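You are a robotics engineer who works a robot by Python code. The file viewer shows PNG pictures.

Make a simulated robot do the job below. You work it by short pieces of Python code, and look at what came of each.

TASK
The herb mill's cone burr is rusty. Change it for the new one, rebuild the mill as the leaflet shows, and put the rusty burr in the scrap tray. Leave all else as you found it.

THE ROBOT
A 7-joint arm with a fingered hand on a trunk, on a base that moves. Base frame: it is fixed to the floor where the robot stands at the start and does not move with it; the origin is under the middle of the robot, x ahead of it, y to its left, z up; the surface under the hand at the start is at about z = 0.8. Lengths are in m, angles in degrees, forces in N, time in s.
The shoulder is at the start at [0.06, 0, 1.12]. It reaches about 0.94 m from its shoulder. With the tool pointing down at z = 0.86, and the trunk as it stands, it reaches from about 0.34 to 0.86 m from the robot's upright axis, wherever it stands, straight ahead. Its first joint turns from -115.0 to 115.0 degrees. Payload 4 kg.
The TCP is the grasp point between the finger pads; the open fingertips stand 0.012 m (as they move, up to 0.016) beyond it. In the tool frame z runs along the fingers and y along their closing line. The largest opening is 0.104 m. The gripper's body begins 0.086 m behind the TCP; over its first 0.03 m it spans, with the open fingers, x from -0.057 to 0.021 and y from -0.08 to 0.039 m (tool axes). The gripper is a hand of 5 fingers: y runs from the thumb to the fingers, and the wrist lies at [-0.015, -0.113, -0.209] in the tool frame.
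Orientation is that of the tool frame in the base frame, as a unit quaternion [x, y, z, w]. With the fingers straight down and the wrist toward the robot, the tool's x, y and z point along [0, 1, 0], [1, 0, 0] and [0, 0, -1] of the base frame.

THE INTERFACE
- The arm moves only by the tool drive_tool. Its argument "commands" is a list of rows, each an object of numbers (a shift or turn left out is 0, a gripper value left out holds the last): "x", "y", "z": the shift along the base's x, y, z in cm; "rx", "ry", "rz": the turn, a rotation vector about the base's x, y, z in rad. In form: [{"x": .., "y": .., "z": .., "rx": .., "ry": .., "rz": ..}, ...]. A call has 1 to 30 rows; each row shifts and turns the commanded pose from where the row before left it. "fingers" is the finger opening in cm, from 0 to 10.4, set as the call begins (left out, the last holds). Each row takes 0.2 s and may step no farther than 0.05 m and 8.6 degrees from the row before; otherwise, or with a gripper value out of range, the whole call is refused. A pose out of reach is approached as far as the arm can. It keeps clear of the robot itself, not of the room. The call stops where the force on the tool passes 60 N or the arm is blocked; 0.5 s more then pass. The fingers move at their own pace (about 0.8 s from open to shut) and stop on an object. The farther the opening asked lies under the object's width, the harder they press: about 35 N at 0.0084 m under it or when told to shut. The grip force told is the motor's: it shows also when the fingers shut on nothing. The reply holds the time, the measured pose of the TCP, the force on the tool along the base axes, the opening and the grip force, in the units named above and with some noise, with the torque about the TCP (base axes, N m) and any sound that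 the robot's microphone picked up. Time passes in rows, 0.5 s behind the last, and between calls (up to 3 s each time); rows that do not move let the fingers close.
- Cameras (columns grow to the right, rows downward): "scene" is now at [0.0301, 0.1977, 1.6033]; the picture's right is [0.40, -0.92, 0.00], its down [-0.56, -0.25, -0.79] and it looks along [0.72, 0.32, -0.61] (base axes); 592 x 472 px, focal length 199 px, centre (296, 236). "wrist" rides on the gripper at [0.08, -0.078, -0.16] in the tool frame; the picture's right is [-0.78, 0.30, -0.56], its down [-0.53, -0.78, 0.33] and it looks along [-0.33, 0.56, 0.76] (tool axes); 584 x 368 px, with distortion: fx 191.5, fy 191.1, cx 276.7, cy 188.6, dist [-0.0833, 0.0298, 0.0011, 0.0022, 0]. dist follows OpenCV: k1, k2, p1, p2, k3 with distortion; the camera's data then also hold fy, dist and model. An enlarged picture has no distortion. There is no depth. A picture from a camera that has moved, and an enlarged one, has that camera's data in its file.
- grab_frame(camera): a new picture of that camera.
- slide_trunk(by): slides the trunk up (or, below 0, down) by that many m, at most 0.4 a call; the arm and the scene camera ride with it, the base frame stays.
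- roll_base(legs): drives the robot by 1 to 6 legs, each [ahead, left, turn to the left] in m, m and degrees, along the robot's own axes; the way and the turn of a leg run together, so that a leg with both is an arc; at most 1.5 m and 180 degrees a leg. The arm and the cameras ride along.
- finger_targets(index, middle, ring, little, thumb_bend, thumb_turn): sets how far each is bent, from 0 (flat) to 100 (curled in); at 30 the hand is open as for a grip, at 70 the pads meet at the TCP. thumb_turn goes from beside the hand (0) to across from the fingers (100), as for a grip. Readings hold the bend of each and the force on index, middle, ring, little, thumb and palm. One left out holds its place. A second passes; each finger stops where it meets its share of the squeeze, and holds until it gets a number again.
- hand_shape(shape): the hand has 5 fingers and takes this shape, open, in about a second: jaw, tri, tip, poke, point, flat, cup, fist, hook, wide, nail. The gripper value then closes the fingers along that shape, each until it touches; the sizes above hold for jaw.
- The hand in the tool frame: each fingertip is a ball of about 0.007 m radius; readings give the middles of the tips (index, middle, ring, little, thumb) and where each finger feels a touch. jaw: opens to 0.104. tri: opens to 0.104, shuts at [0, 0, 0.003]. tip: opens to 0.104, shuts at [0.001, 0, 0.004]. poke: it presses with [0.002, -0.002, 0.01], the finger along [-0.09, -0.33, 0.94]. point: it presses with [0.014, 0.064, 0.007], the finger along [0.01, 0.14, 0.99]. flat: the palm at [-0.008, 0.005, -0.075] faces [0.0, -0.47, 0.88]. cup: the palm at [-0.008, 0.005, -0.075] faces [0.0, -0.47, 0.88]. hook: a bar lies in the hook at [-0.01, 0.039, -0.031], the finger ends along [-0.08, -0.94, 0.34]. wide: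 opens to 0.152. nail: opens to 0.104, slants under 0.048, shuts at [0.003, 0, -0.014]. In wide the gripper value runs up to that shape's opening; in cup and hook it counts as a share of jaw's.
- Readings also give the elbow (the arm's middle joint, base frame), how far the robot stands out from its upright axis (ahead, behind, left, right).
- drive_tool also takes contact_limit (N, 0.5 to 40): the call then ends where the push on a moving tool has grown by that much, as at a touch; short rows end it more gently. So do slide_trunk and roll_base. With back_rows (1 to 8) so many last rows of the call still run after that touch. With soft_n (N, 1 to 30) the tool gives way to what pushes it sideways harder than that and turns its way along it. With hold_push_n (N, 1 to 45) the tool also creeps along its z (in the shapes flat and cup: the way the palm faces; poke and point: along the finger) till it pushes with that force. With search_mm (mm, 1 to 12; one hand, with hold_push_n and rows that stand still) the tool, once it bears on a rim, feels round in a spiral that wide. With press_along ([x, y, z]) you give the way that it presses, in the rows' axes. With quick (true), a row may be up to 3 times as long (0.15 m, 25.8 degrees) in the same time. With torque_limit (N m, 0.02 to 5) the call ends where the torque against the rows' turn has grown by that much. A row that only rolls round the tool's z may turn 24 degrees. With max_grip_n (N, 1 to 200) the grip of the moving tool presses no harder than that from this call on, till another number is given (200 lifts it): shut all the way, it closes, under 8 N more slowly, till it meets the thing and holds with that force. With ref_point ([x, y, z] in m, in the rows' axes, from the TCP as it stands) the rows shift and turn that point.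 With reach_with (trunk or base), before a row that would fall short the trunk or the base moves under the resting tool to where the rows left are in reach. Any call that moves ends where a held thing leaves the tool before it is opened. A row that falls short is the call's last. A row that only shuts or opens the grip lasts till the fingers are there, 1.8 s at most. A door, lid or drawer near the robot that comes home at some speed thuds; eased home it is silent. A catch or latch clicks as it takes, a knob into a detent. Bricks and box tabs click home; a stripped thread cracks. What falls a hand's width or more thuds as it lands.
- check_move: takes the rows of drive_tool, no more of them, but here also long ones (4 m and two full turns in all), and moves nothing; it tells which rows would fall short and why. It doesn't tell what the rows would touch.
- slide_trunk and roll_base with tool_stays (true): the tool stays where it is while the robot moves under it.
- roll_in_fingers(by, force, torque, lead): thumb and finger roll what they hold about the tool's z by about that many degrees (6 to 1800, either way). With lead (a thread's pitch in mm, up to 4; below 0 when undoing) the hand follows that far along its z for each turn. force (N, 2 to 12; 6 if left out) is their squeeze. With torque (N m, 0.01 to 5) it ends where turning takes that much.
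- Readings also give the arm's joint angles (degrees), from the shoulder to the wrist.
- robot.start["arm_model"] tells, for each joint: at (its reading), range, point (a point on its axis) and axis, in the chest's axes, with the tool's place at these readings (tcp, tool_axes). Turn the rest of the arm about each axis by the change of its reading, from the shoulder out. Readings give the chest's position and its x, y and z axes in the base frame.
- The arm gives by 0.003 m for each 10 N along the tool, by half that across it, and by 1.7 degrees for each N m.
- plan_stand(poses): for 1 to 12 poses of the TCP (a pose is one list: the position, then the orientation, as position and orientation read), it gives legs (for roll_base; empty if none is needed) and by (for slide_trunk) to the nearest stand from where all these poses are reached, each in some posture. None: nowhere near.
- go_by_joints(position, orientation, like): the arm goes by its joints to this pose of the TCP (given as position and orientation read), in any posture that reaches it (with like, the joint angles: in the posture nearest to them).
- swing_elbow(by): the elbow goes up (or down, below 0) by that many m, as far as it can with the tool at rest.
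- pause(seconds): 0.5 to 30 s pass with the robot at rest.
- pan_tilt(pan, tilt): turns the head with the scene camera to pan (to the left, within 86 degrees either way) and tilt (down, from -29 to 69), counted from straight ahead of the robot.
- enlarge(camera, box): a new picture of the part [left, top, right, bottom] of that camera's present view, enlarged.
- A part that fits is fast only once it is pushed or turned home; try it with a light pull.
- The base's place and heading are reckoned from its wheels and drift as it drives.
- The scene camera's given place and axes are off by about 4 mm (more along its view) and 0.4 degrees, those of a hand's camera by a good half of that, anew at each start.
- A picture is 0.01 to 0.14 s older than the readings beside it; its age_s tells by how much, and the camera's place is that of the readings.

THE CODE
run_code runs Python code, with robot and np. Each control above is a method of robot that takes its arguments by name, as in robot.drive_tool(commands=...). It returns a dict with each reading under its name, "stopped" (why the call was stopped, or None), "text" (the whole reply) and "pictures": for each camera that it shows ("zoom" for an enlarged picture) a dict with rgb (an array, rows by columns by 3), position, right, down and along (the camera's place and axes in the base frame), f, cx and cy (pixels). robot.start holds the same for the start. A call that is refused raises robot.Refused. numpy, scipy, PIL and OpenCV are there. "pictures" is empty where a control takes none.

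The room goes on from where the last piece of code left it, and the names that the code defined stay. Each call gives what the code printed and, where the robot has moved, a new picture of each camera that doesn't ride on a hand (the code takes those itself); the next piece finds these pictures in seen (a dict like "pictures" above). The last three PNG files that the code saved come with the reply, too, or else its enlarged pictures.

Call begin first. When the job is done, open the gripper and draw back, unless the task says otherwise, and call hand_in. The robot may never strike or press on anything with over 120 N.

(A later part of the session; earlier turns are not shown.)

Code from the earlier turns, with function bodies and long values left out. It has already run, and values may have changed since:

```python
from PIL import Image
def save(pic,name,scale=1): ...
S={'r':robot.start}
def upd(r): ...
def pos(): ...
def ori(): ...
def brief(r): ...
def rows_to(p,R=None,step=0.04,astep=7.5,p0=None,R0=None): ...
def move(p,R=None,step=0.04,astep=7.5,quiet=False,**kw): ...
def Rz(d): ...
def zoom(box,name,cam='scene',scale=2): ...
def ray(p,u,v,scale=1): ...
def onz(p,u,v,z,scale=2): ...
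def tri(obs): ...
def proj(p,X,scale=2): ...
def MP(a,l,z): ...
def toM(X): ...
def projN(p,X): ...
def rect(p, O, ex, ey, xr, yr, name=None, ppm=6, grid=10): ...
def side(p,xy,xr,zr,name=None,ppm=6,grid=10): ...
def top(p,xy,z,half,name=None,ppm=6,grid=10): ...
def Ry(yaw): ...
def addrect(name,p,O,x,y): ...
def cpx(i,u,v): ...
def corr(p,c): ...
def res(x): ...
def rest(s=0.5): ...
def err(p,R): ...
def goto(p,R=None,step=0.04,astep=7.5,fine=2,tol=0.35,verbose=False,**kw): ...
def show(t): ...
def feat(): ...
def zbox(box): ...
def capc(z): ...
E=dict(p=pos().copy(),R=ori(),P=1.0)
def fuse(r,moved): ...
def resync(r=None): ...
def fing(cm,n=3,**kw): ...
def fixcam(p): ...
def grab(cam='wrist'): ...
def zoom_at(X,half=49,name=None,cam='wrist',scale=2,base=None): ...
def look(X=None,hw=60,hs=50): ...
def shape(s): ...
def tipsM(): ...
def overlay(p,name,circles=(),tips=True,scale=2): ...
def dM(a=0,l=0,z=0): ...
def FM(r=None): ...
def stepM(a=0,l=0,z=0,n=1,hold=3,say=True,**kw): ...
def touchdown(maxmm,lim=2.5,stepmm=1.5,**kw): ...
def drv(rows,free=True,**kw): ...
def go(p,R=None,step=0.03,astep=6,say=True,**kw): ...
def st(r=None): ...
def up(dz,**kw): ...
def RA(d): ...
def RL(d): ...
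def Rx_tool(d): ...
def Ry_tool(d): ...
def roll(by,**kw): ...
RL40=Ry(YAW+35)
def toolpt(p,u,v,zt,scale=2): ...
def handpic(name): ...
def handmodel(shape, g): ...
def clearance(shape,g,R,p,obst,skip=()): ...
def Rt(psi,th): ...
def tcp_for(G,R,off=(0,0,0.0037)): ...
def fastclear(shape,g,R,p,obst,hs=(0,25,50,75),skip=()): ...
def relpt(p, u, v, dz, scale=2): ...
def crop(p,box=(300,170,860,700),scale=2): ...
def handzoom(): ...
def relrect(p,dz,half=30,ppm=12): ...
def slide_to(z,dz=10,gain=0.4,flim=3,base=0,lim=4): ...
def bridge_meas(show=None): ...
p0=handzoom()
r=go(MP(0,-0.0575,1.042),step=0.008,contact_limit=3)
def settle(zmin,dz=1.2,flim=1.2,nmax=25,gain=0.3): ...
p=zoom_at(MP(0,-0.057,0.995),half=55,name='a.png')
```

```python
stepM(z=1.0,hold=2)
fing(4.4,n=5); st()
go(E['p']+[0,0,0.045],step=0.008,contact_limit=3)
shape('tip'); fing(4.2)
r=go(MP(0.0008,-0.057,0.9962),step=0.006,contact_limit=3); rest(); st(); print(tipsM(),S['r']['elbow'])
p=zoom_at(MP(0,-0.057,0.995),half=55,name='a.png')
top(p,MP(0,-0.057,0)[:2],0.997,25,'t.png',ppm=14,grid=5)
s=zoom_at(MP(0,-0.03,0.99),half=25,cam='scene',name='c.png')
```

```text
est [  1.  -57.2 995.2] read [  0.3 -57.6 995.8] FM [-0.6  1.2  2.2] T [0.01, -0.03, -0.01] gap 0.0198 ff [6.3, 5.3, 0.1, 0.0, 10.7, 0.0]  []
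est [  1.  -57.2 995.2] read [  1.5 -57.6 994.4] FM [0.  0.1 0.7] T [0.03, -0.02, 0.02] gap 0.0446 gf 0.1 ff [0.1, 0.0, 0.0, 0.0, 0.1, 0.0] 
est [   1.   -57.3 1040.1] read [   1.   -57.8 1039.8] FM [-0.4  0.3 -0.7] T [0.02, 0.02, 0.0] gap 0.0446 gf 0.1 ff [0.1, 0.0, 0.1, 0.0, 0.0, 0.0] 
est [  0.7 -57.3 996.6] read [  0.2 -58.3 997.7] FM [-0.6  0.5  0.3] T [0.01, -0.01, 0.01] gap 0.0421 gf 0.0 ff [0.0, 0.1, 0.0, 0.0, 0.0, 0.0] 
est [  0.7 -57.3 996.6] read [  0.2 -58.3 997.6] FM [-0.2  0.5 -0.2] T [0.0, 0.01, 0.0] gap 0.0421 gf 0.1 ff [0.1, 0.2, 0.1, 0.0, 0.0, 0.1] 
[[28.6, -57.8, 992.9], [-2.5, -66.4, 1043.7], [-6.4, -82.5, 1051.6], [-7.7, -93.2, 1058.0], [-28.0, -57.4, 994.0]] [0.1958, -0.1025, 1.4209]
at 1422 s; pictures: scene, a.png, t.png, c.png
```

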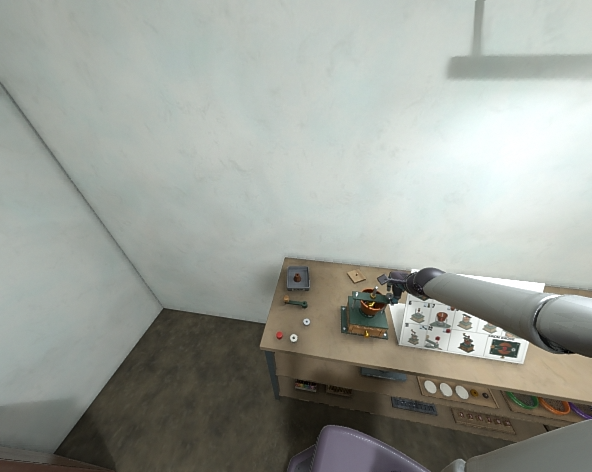

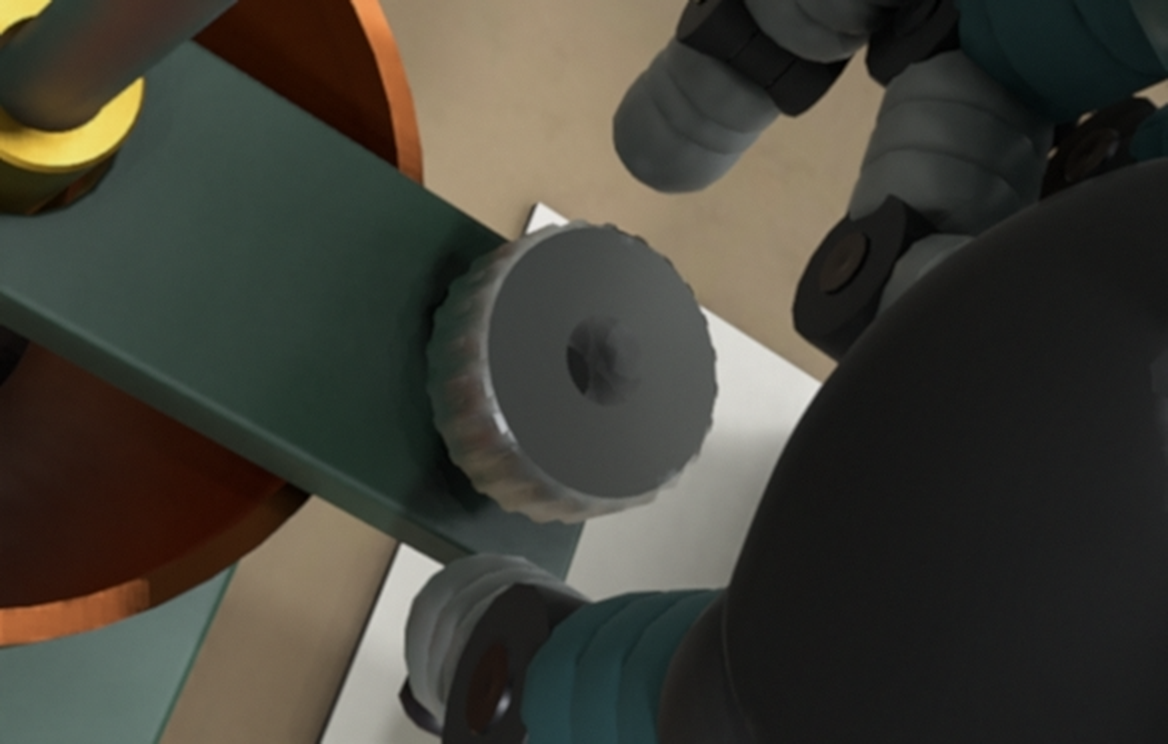

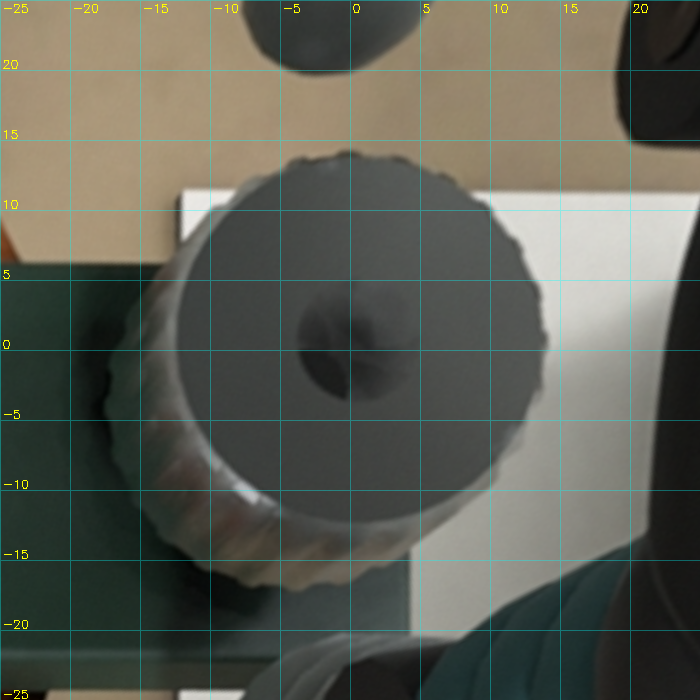

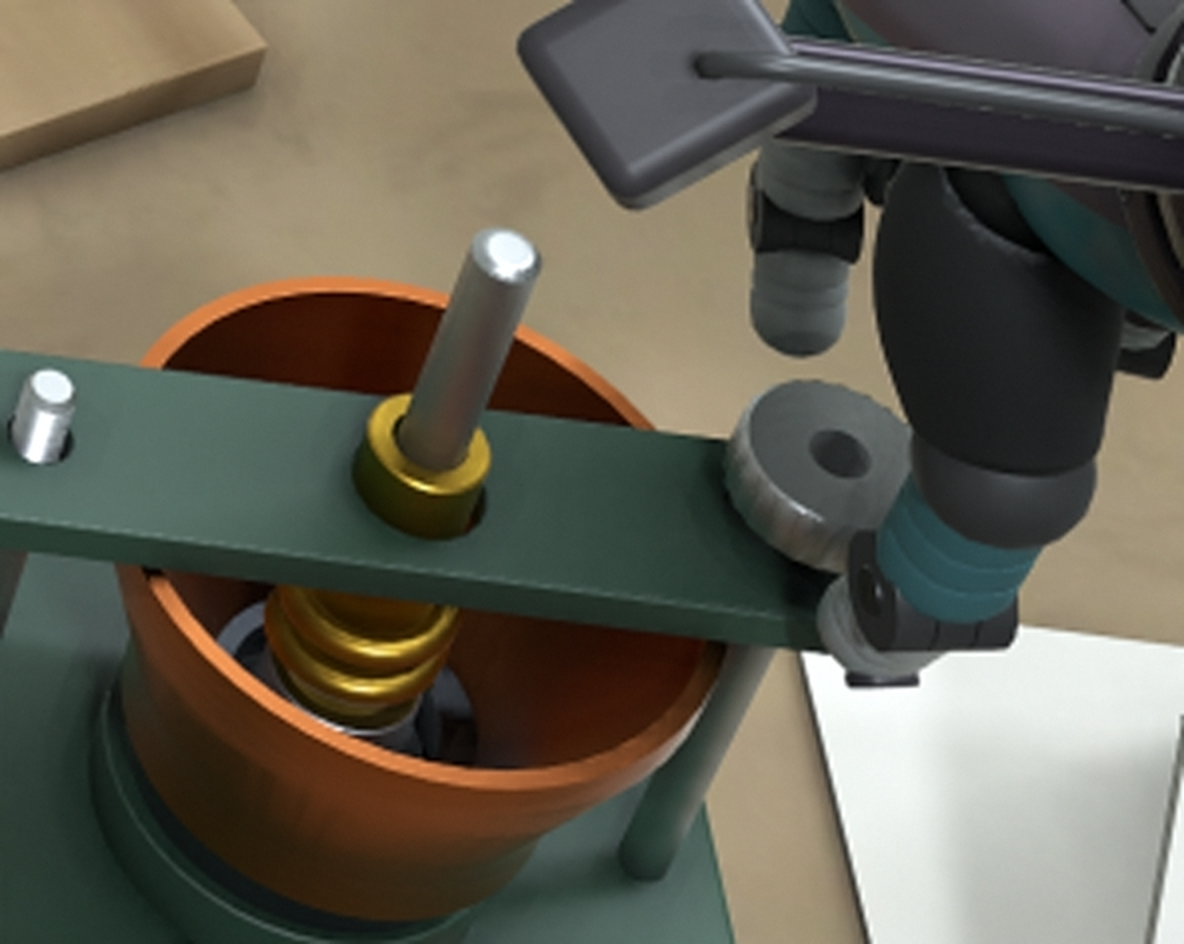

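```python
stepM(z=-0.8,hold=2)
NP=[handzoom()]
r=roll(330,force=8)
NP.append(handzoom())
def nutview(p,xy,z,name): 
    return top(p,xy,z,25,name,ppm=14,grid=5)
a=np.hstack([nutview(q,MP(0,-0.057,0)[:2],0.9925,None) for q in NP]); Image.fromarray(a).save('t.png')
s=zoom_at(MP(0,-0.03,0.99),half=25,cam='scene',name='c.png')
```

```text
est [  0.7 -57.3 995.8] read [  0.6 -58.1 997.1] FM [ 0.1 -0.2 -0.4] T [-0.01, 0.0, 0.01] gap 0.0421 ff [0.1, 0.1, 0.0, 0.0, 0.0, 0.0]  []
dt 21.3 yaw [-0.4  0.3  0. ] [36.9, 29.7, 48.5, 110.8, -50.9, 16.5, 30.4] ['fingers rolled: 331.0', 'strokes: 9']
est [  0.7 -57.3 995.8] read [  0.6 -58.1 997.1] FM [-0.8  0.2  0.1] T [0.0, 0.01, -0.04] gap 0.0297 gf 0.1 ff [0.1, 0.0, 0.0, 0.1, 0.1, 0.0] ['fingers rolled: 331.0', 'strokes: 9']
at 1444 s; pictures: scene, t.png, c.png
```

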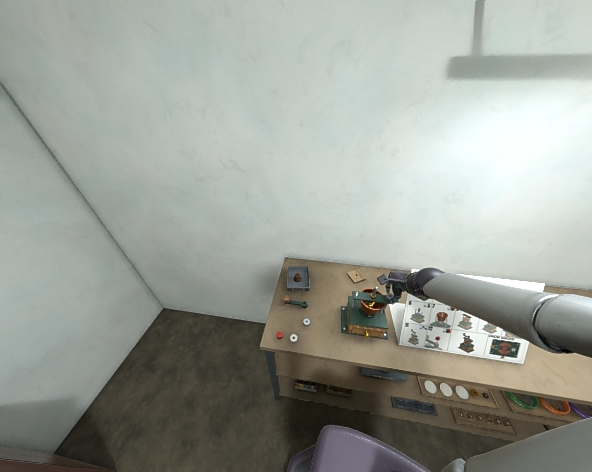

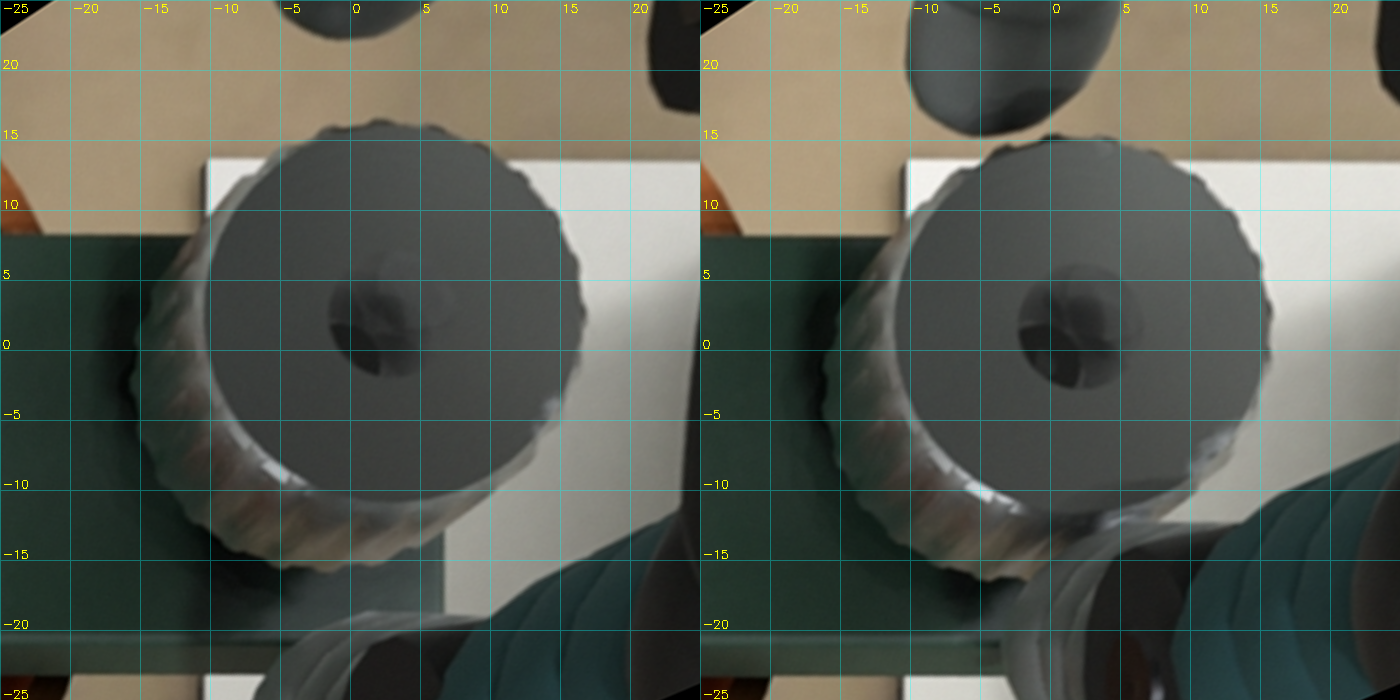

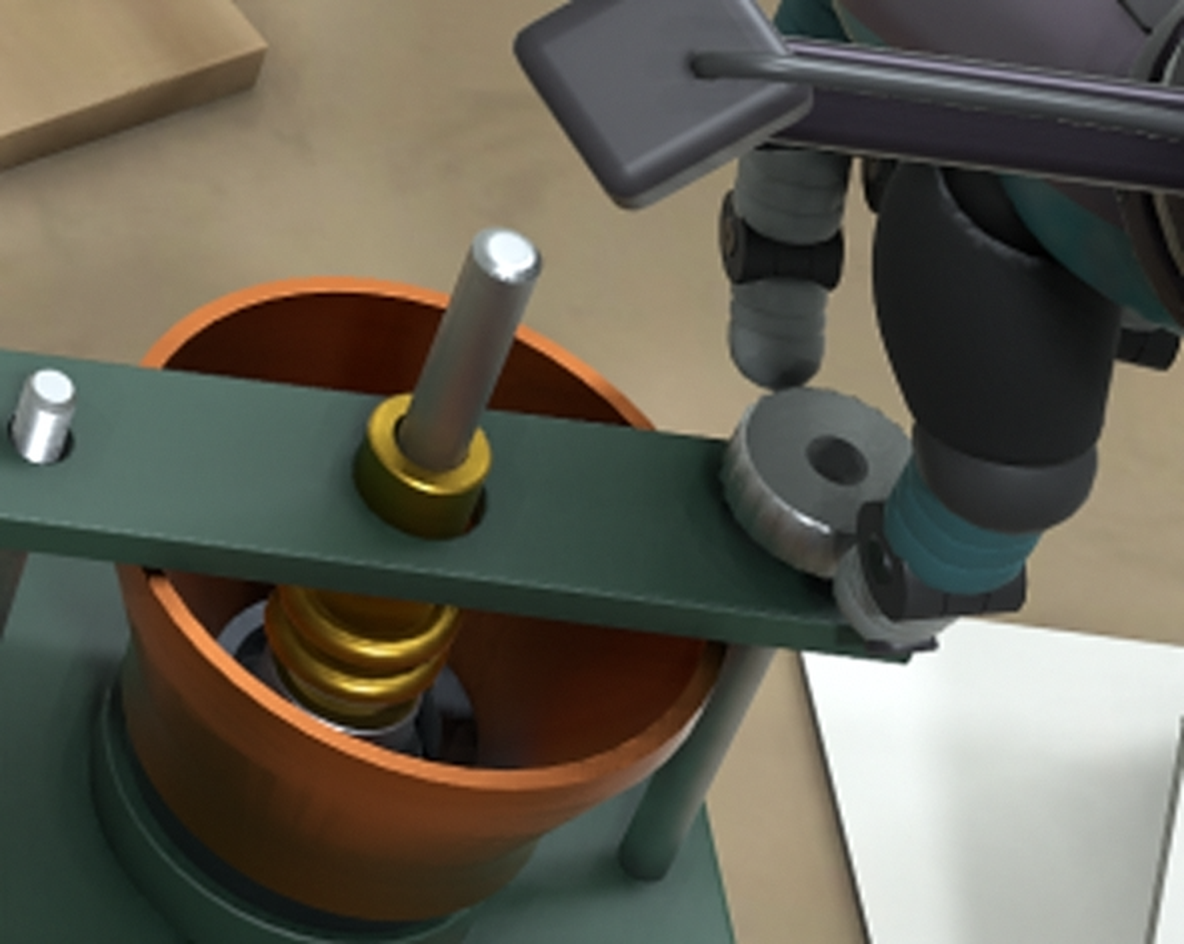

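```python
stepM(z=-1.8,hold=2)
r=roll(330,force=8)
NP.append(handzoom())
stepM(z=-1.6,hold=2)
r=roll(240,force=8)
NP.append(handzoom())
a=np.hstack([nutview(q,MP(0,-0.057,0)[:2],0.9925,None) for q in NP[-2:]]); Image.fromarray(a).save('t.png')
s=zoom_at(MP(0,-0.03,0.99),half=25,cam='scene',name='c.png')
```

```text
est [  0.7 -57.3 994. ] read [  1.5 -57.4 993.5] FM [-0.2  0.1  0.4] T [-0.02, -0.01, 0.02] gap 0.0311 ff [0.0, 0.0, 0.1, 0.1, 0.0, 0.0]  []
dt 18.9 yaw [-0.4  0.3  0. ] [36.5, 29.7, 47.9, 111.0, -51.2, 16.1, 30.8] ['fingers rolled: 332.0', 'strokes: 8']
est [  0.7 -57.3 994. ] read [  1.1 -57.2 993.3] FM [-1.3 -0.2  0.2] T [-0.02, 0.02, 0.0] gap 0.027 gf 0.0 ff [0.1, 0.0, 0.0, 0.0, 0.0, 0.0] ['fingers rolled: 332.0', 'strokes: 8']
est [  0.7 -57.3 992.4] read [  1.7 -58.3 992.4] FM [0.2 0.3 0.6] T [-0.03, -0.07, 0.01] gap 0.032 ff [0.0, 0.0, 0.0, 0.1, 0.0, 0.0]  []
dt 15.1 yaw [-0.4  0.3  0. ] [35.9, 29.8, 47.3, 111.0, -51.6, 15.8, 31.3] ['fingers rolled: 241.0', 'strokes: 6']
est [  0.7 -57.3 992.4] read [  1.4 -57.8 992.3] FM [-0.9 -0.  -0. ] T [0.0, -0.01, 0.05] gap 0.0278 gf 0.0 ff [0.0, 0.0, 0.1, 0.0, 0.1, 0.0] ['fingers rolled: 241.0', 'strokes: 6']
at 1479 s; pictures: scene, t.png, c.png
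```

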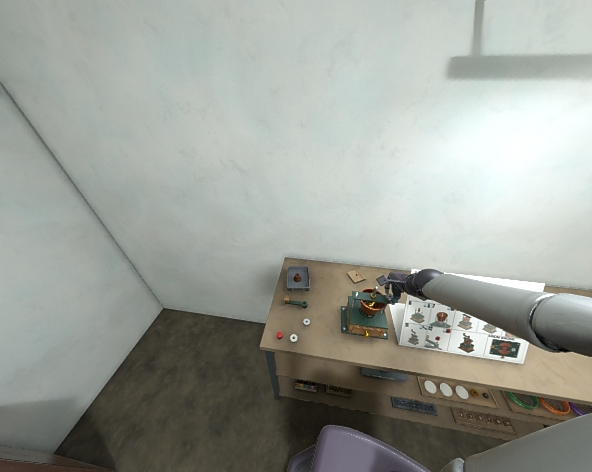

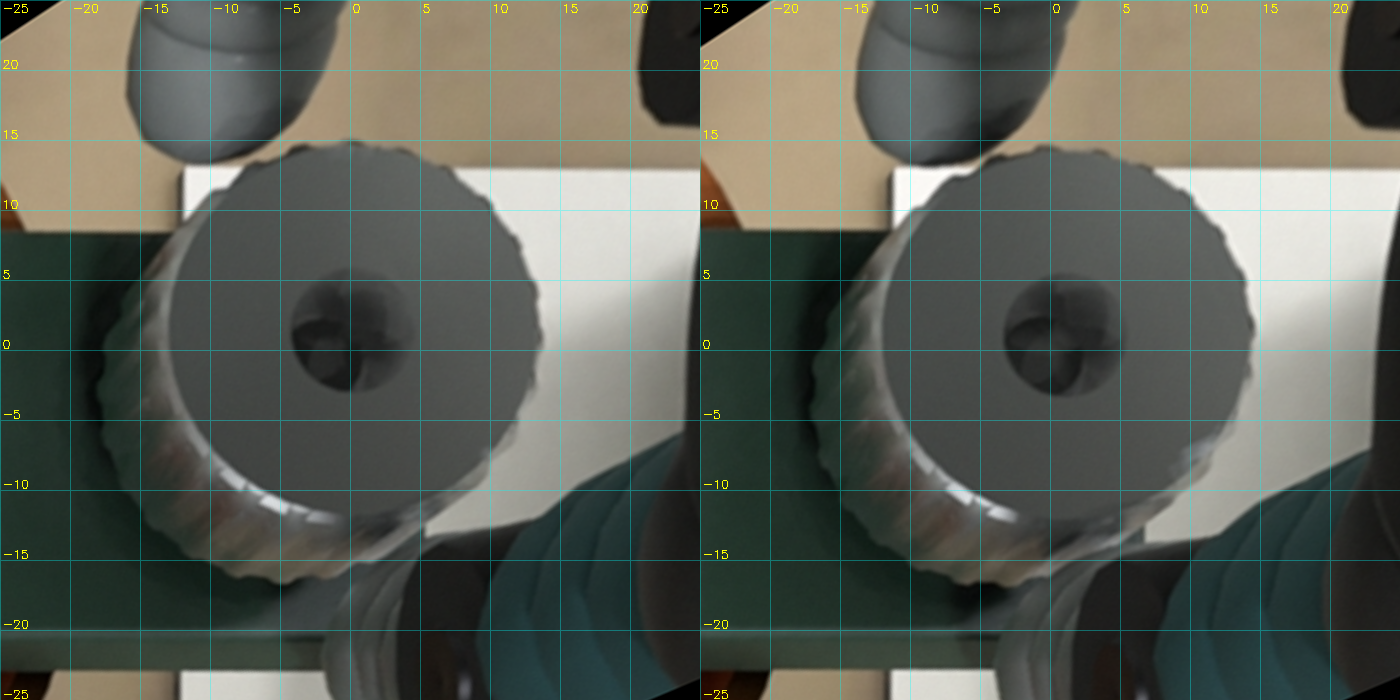

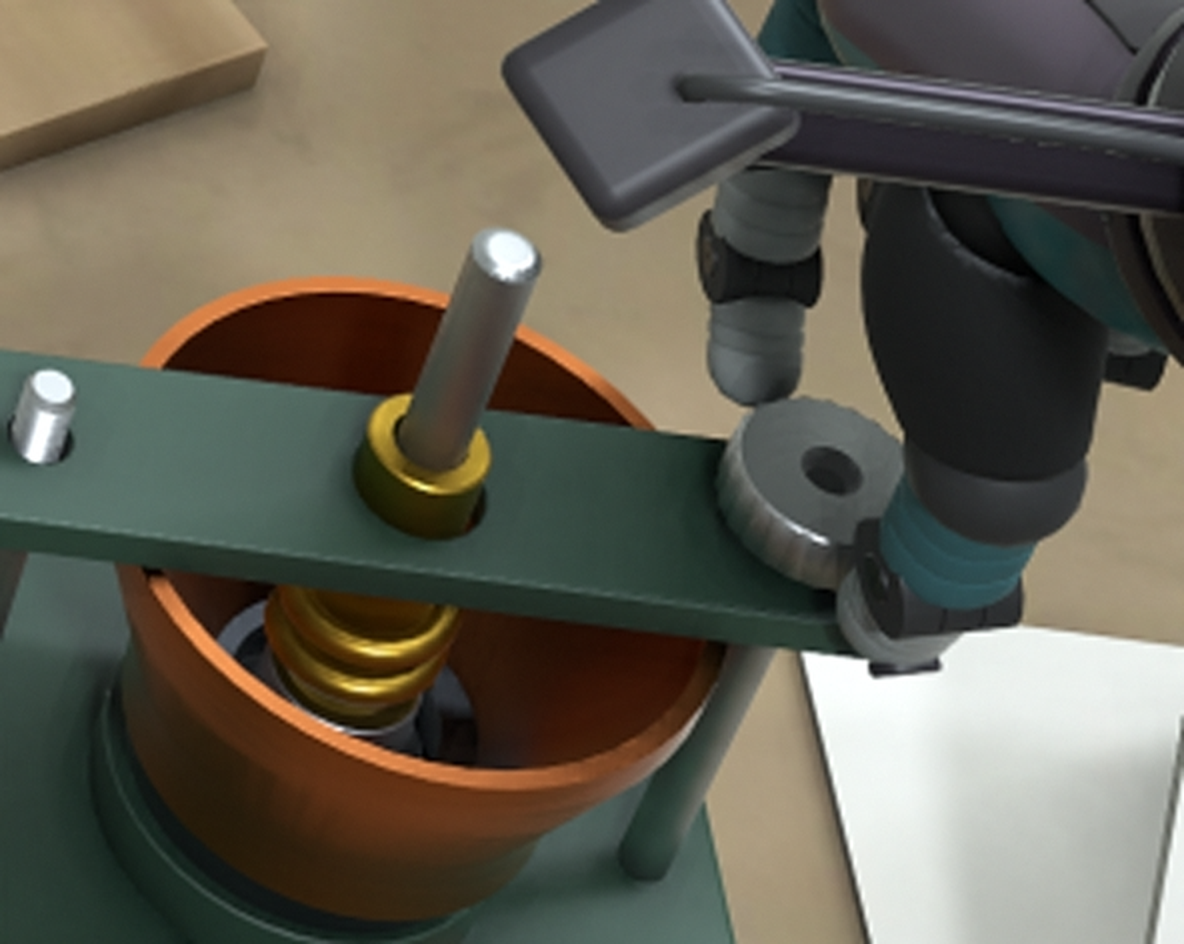

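```python
fing(4.2,n=4)
go(E['p']+[0,0,0.03],step=0.006,contact_limit=3)
go(np.r_[E['p'][:2],1.08],step=0.02)
go(MP(-0.0408,0.2323,1.075)); shape('tri'); fing(4.4)
go(MP(-0.0408,0.2323,0.85)); rest(); st(); print(S['r']['elbow'],tipsM())
p=zoom_at(MP(-0.0417,0.2323,0.816),half=60)
top(p,MP(-0.0417,0.2323,0)[:2],0.816,30,'t.png',ppm=12,grid=5)
```

```text
est [   0.8  -57.4 1022.4] read [   1.3  -57.5 1022.5] FM [-0.2 -0.6 -0.1] T [0.01, -0.01, -0.03] gap 0.039 gf 0.0 ff [0.0, 0.0, 0.0, 0.0, 0.0, 0.0] 
est [   1.   -57.4 1080. ] read [   1.6  -57.6 1080.1] FM [-0.3  0.1  0.1] T [-0.01, 0.01, 0.04] gap 0.039 gf 0.1 ff [0.0, 0.0, 0.0, 0.0, 0.1, 0.0] 
est [ -41.5  232.6 1074.6] read [ -43.3  233.4 1073.5] FM [-0.4  0.1  0.1] T [0.0, 0.03, -0.02] gap 0.039 gf 0.1 ff [0.2, 0.1, 0.0, 0.0, 0.1, 0.1] 
est [-40.4 232.5 849.7] read [-39.5 232.8 849.1] FM [ 0.5  0.1 -0.8] T [0.04, 0.06, -0.03] gap 0.0445 gf 0.1 ff [0.1, 0.1, 0.1, 0.0, 0.1, 0.1] 
est [-40.4 232.5 849.7] read [-39.3 232.8 849.2] FM [ 0.  -0.1  0.2] T [-0.02, 0.02, 0.01] gap 0.0445 gf 0.0 ff [0.0, 0.1, 0.0, 0.0, 0.0, 0.0] 
[0.3074, 0.0931, 1.353] [[-10.8, 241.0, 844.8], [-12.0, 223.1, 846.0], [-47.0, 207.0, 905.1], [-48.6, 196.9, 911.2], [-71.4, 232.3, 846.3]]
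at 1492 s; pictures: scene, t.png
```

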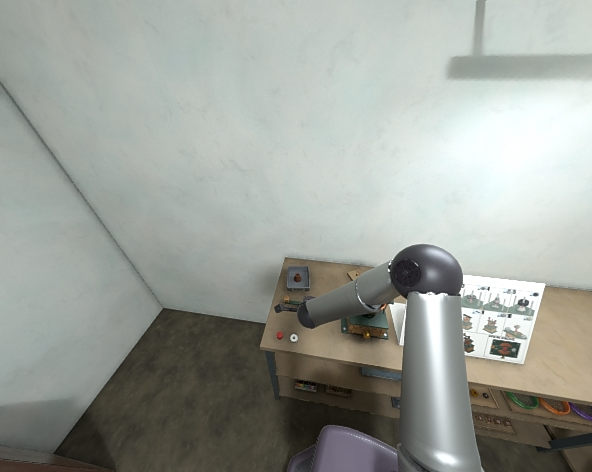

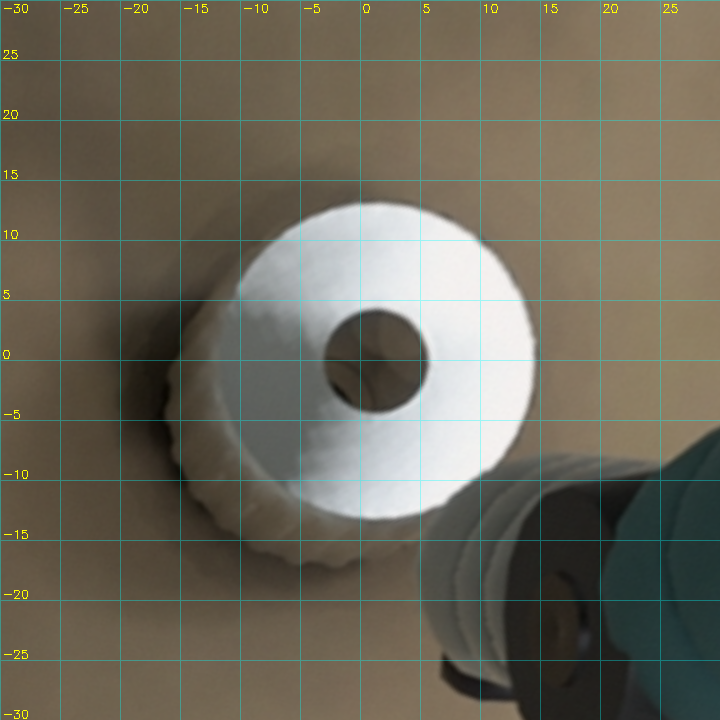

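```python
r=go(MP(-0.0413,0.2311,0.8155),step=0.006,contact_limit=3); rest(); st()
if not r['stopped']:
    fing(3.4); fing(0,n=6,max_grip_n=12); st(); print(tipsM())
    stepM(z=12,n=4,hold=4)
    p2=handzoom()
    top(p2,E['p'][:2],0.828,30,'t0.png',ppm=12,grid=5)
    assert S['r']['finger_gap']>0.015
    go(np.r_[E['p'][:2],1.08],step=0.025)
    go(MP(0,0.057,1.08),RL40,step=0.02); rest(); st(); print(S['r']['elbow'])
    r=go(MP(0,0.057,1.042),step=0.008,contact_limit=3); rest(); st()
    p=zoom_at(MP(0,0.057,1.02),half=55,name='a.png')
    a=np.hstack([top(p,MP(0,0.057,0)[:2],0.990,20,None,ppm=16,grid=5),top(p,MP(0,0.057,0)[:2],E['p'][2]+0.001,20,None,ppm=16,grid=5)])
    Image.fromarray(a).save('t.png')
```

```text
est [-41.1 231.  815.5] read [-40.7 230.9 815.7] FM [ 0.3 -0.1 -0.3] T [-0.01, 0.02, 0.01] gap 0.0445 gf 0.0 ff [0.1, 0.1, 0.1, 0.1, 0.0, 0.1] 
est [-41.1 231.  815.5] read [-40.6 230.8 815.8] FM [-0.2 -0.4  0.2] T [0.0, 0.01, 0.01] gap 0.0445 gf 0.0 ff [0.1, 0.0, 0.0, 0.0, 0.1, 0.0] 
est [-41.1 231.  815.5] read [-40.6 230.8 815.8] FM [-0. -0. -0.] T [-0.01, 0.02, -0.01] gap 0.0199 gf 12.6 ff [6.1, 5.5, 0.0, 0.1, 10.8, 0.0] 
[[-23.4, 239.3, 811.3], [-25.1, 222.7, 811.7], [-47.1, 206.1, 879.7], [-48.4, 194.3, 885.2], [-58.9, 231.8, 812.4]]
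est [-41.1 231.  827.5] read [-40.7 230.7 828.9] FM [ 0.2  0.2 -0.4] T [-0.01, 0.0, 0.02] gap 0.0207 ff [6.5, 5.8, 0.0, 0.0, 11.1, 0.1]  []
est [ -40.9  231.1 1079.9] read [ -40.4  231.3 1079.6] FM [-0.2 -0.4 -0.3] T [0.01, -0.01, -0.04] gap 0.0206 gf 12.0 ff [6.5, 5.7, 0.0, 0.1, 10.9, 0.0] 
est [   0.    56.9 1080.3] read [   0.2   56.7 1081.2] FM [ 0.2 -0.5 -0.5] T [0.01, -0.01, 0.01] gap 0.0198 gf 11.9 ff [5.6, 4.6, 0.0, 0.0, 9.9, 0.0] 
est [   0.    56.9 1080.3] read [   0.4   56.2 1080.8] FM [ 0.2 -0.1 -0.5] T [0.0, 0.02, 0.02] gap 0.0198 gf 12.0 ff [5.6, 4.5, 0.1, 0.1, 9.9, 0.0] 
[0.22, -0.1734, 1.3774]
est [   0.3   56.8 1042. ] read [   1.2   56.  1041.8] FM [-0.2  1.  -1. ] T [0.0, -0.01, 0.02] gap 0.0198 gf 11.7 ff [5.7, 4.6, 0.1, 0.0, 9.8, 0.1] 
est [   0.3   56.8 1042. ] read [   1.2   55.8 1041.7] FM [ 0.  -0.  -0.4] T [0.0, -0.03, 0.0] gap 0.0198 gf 12.3 ff [5.6, 4.7, 0.1, 0.1, 9.9, 0.0]
at 1508 s; pictures: scene, t0.png, a.png, t.png
```

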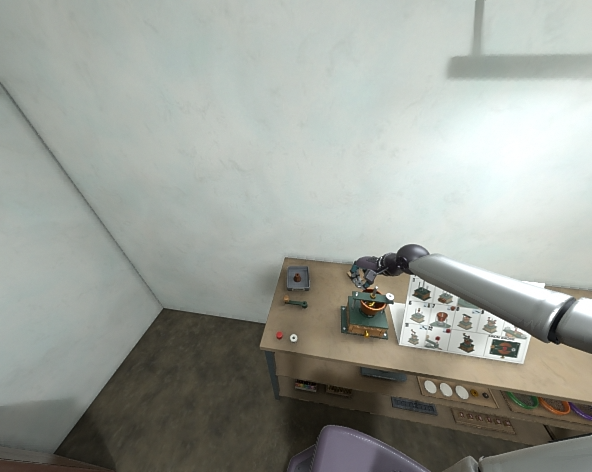

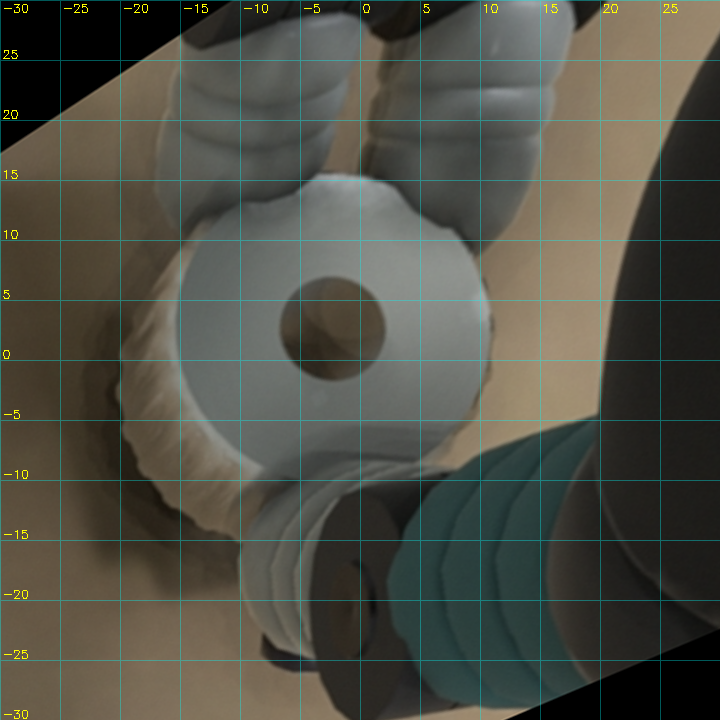

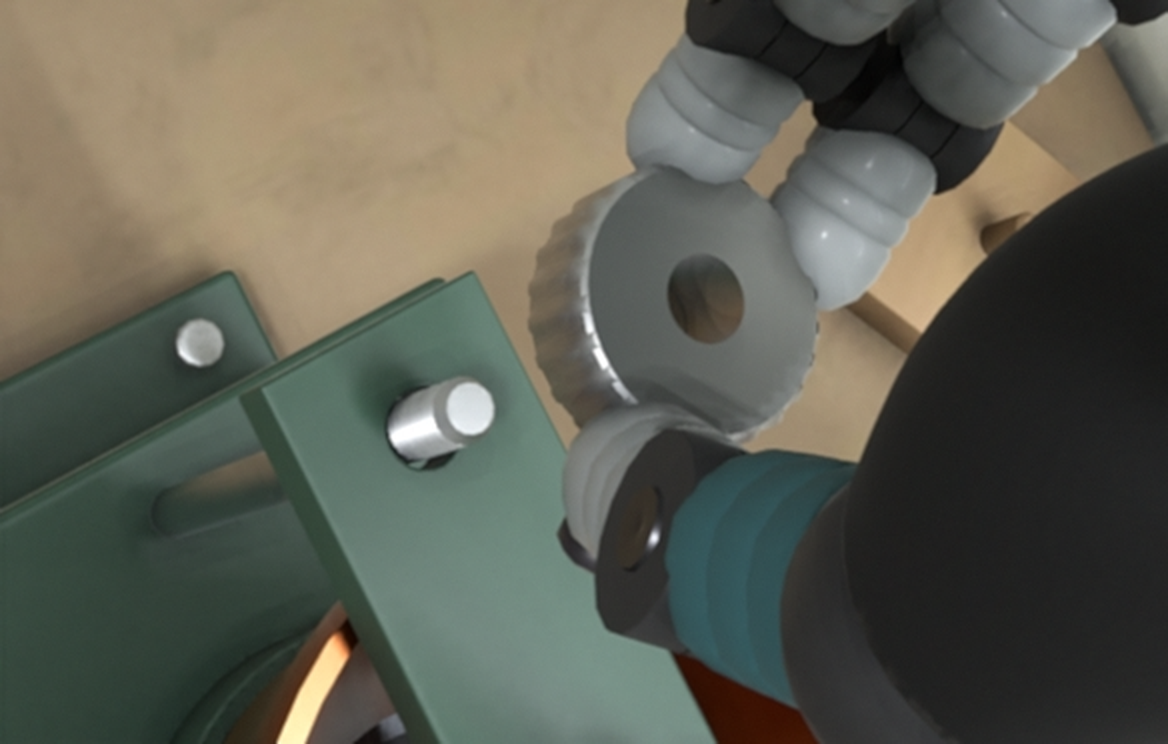

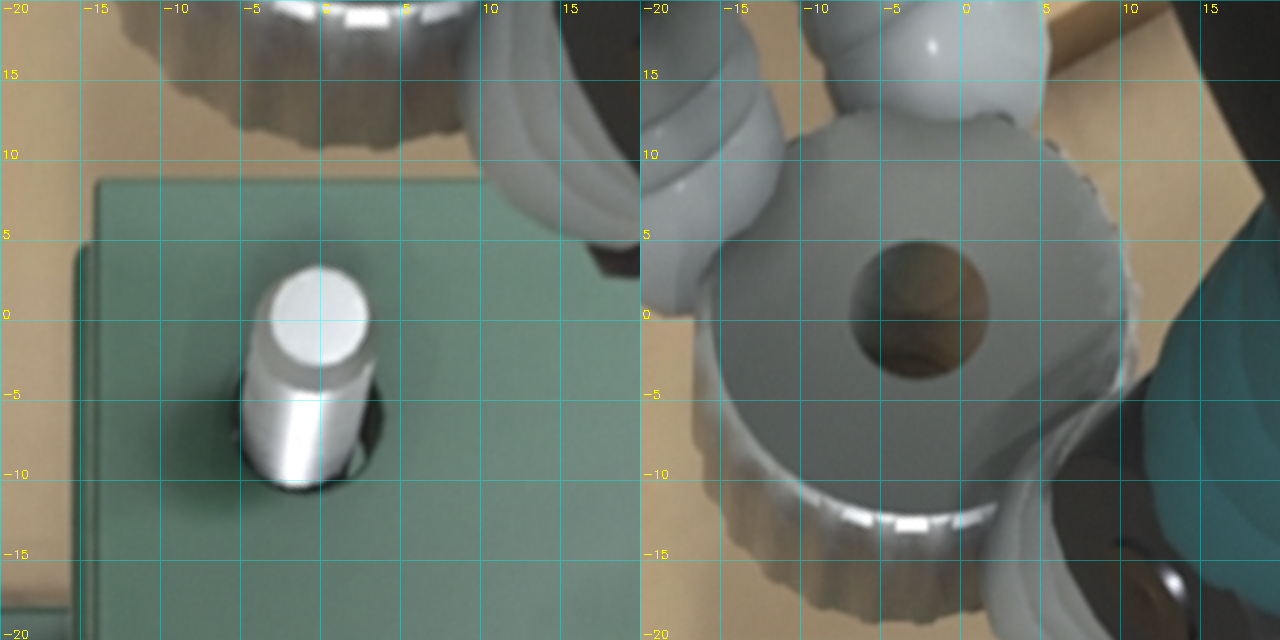

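```python
stepM(a=-0.4,l=-2.5,hold=4)
p=zoom_at(MP(0,0.057,1.02),half=55)
a=np.hstack([top(p,MP(0,0.057,0)[:2],0.990,20,None,ppm=16,grid=5),top(p,MP(0,0.057,0)[:2],E['p'][2]+0.001,20,None,ppm=16,grid=5)])
Image.fromarray(a).save('t.png')
r=stepM(z=-34,n=8,hold=4,contact_limit=3)
if not r['stopped']: settle(0.993)
p=zoom_at(MP(0,0.057,0.995),half=55,name='a.png')
```

```text
est [  -0.1   54.3 1042. ] read [   0.7   54.4 1043. ] FM [-0.1 -0.3 -0.4] T [0.0, 0.0, -0.01] gap 0.0198 ff [5.6, 4.6, 0.0, 0.1, 10.0, 0.0]  []
est [  -0.1   54.3 1008. ] read [   0.8   53.3 1009.4] FM [-0.  -0.1 -0.5] T [-0.04, 0.0, 0.02] gap 0.0202 ff [6.3, 4.5, 0.0, 0.0, 10.3, 0.0]  []
est [  -0.1   54.3 1006.8] read [   0.6   53.  1008.9] FM [ 0.4 -0.1 -0.6] T [0.02, 0.01, -0.02] gap 0.02 ff [6.4, 4.2, 0.0, 0.1, 10.3, 0.1]  []
est [  -0.1   54.3 1005.6] read [  -0.3   53.8 1006.3] FM [ 0.2 -0.  -0.8] T [0.01, 0.02, -0.05] gap 0.02 ff [6.4, 4.2, 0.0, 0.0, 10.4, 0.0]  []
est [  -0.1   54.3 1004.4] read [  -0.8   53.6 1004. ] FM [ 0.1 -0.3 -0.2] T [0.01, -0.01, -0.02] gap 0.02 ff [6.4, 4.2, 0.1, 0.0, 10.4, 0.0]  []
est [  -0.1   54.3 1003.2] read [  -0.6   52.7 1003. ] FM [-0.2  0.4 -0.5] T [-0.02, -0.04, 0.0] gap 0.02 ff [7.2, 4.2, 0.0, 0.0, 10.9, 0.0]  []
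est [  -0.1   54.3 1002. ] read [  -0.9   53.3 1002.6] FM [ 0.  -0.   0.1] T [-0.01, 0.01, 0.0] gap 0.02 ff [7.1, 4.5, 0.1, 0.0, 10.9, 0.0]  []
est [  -0.1   54.3 1000.8] read [   1.    54.1 1003.2] FM [0.7 0.1 1.4] T [0.01, 0.02, 0.01] gap 0.02 ff [7.4, 4.8, 0.0, 0.2, 10.6, 0.0]  []
at 1517 s; pictures: scene, t.png, a.png
```

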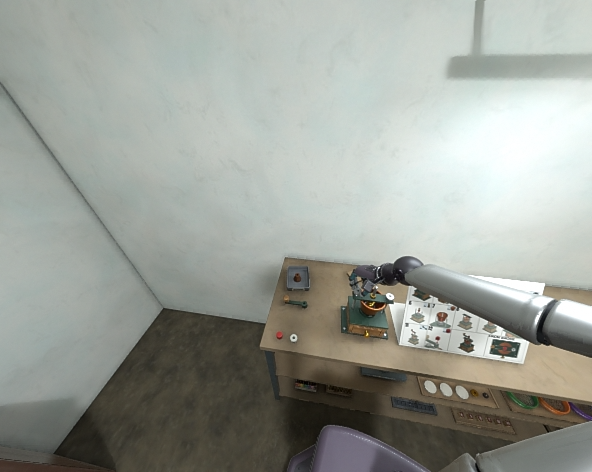

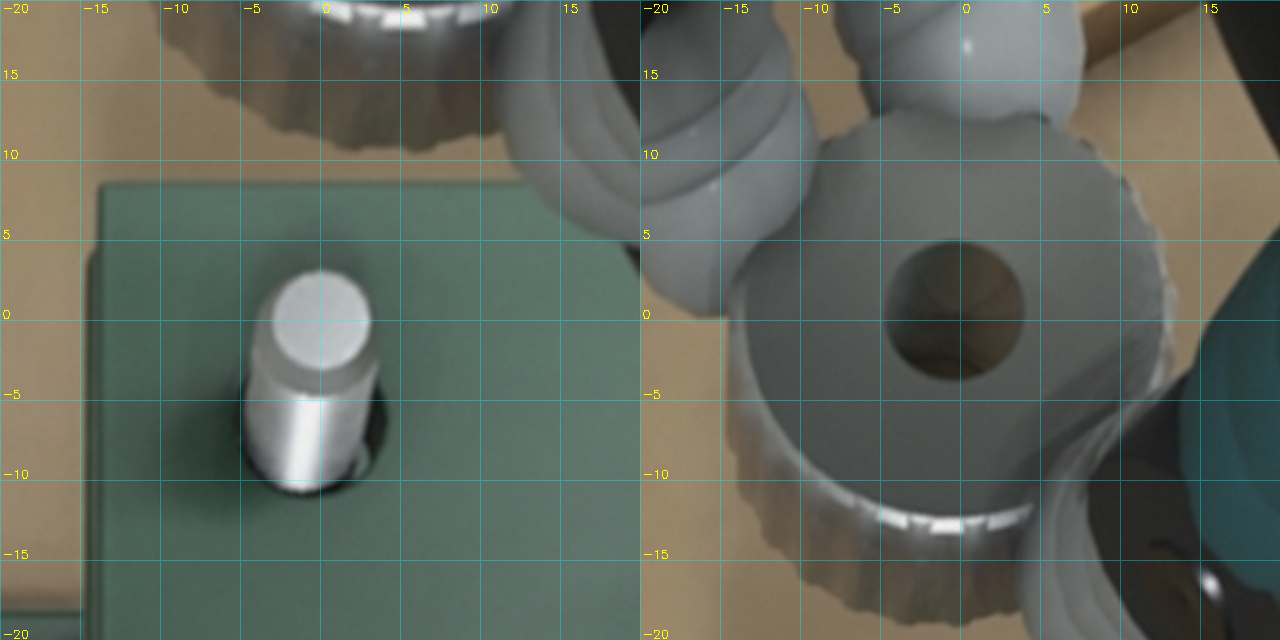

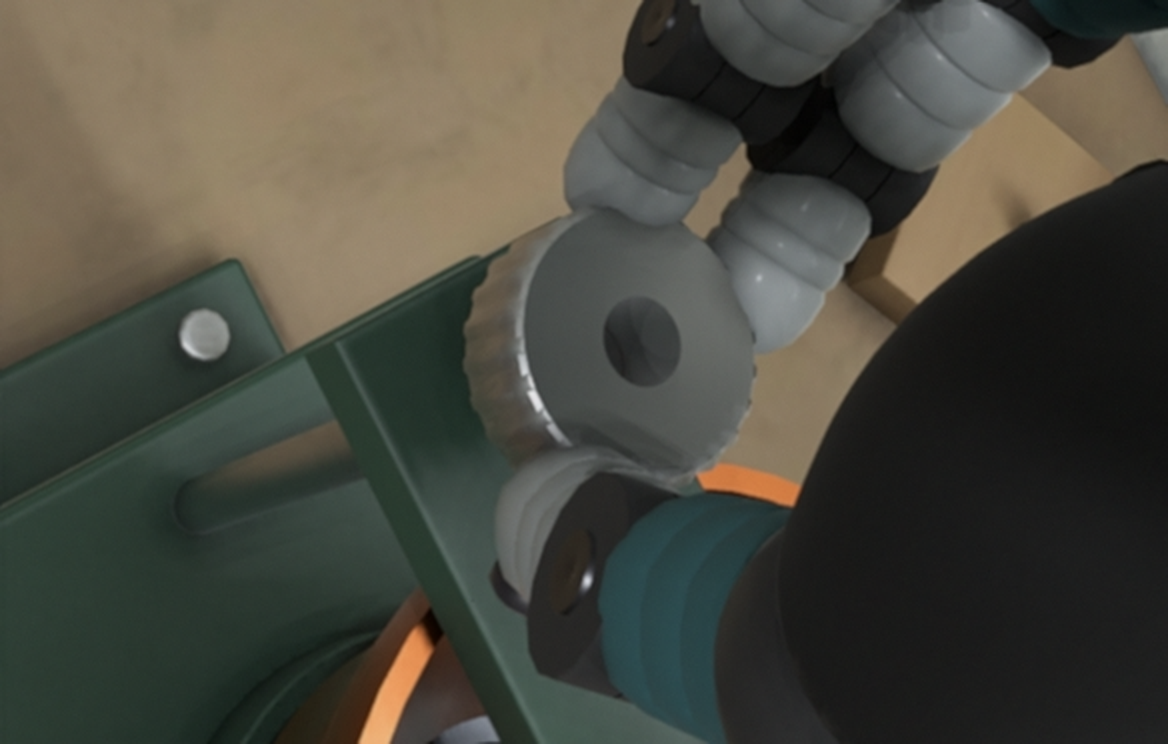

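```python
r=stepM(a=0.6,hold=4)
p=zoom_at(MP(0,0.057,0.995),half=55)
a=np.hstack([top(p,MP(0,0.057,0)[:2],0.9775,25,None,ppm=14,grid=5),top(p,MP(0,0.057,0)[:2],E['p'][2]+0.002,25,None,ppm=14,grid=5)])
Image.fromarray(a).save('t.png')
if FM()[2]<1.0: settle(0.993,dz=1.0,flim=1.5)
s=zoom_at(MP(0,0.05,0.99),half=25,cam='scene',name='c.png')
```

```text
est [   0.5   54.3 1000.8] read [   0.    54.3 1001.3] FM [ 0.2  0.1 -0.1] T [0.0, 0.0, -0.01] gap 0.0191 ff [5.9, 5.0, 0.0, 0.1, 10.2, 0.0]  []
est [  0.5  54.3 999.8] read [   0.    54.7 1001.1] FM [ 0.3 -0.2 -0.5] T [-0.02, 0.02, 0.02] gap 0.0191 ff [5.9, 4.9, 0.0, 0.1, 10.1, 0.0]  []
est [  0.5  54.3 998.8] read [  1.   53.2 999.2] FM [ 0.1  0.1 -0.2] T [-0.01, -0.03, 0.03] gap 0.0192 ff [7.1, 4.5, 0.0, 0.1, 10.5, 0.0]  []
est [  0.5  54.3 997.8] read [ -0.3  53.6 998.2] FM [ 0.  -0.5 -0.3] T [0.0, -0.02, -0.02] gap 0.0192 ff [6.7, 4.7, 0.0, 0.0, 10.6, 0.0]  []
est [  0.5  54.3 996.8] read [  0.8  53.9 996.9] FM [-0.6 -0.7 -0.3] T [-0.01, -0.04, 0.02] gap 0.0192 ff [6.5, 4.6, 0.1, 0.0, 10.8, 0.1]  []
est [  0.5  54.  995.8] read [  1.1  54.3 996.7] FM [-0.3 -0.2 -1.4] T [0.01, -0.01, -0.01] gap 0.0192 ff [6.6, 4.7, 0.0, 0.0, 10.5, 0.0]  []
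est [  0.5  54.  994.8] read [  0.8  54.6 996.4] FM [ 0.3 -0.4 -0. ] T [0.04, 0.02, -0.05] gap 0.0192 ff [6.7, 6.0, 0.0, 0.0, 10.8, 0.0]  []
est [  0.5  54.  993.8] read [ -1.   53.8 995.5] FM [ 0.8 -0.4  2.6] T [0.01, -0.04, -0.07] gap 0.0192 ff [7.0, 5.9, 0.0, 0.0, 10.8, 0.1]  []
at 1524 s; pictures: scene, t.png, c.png
```

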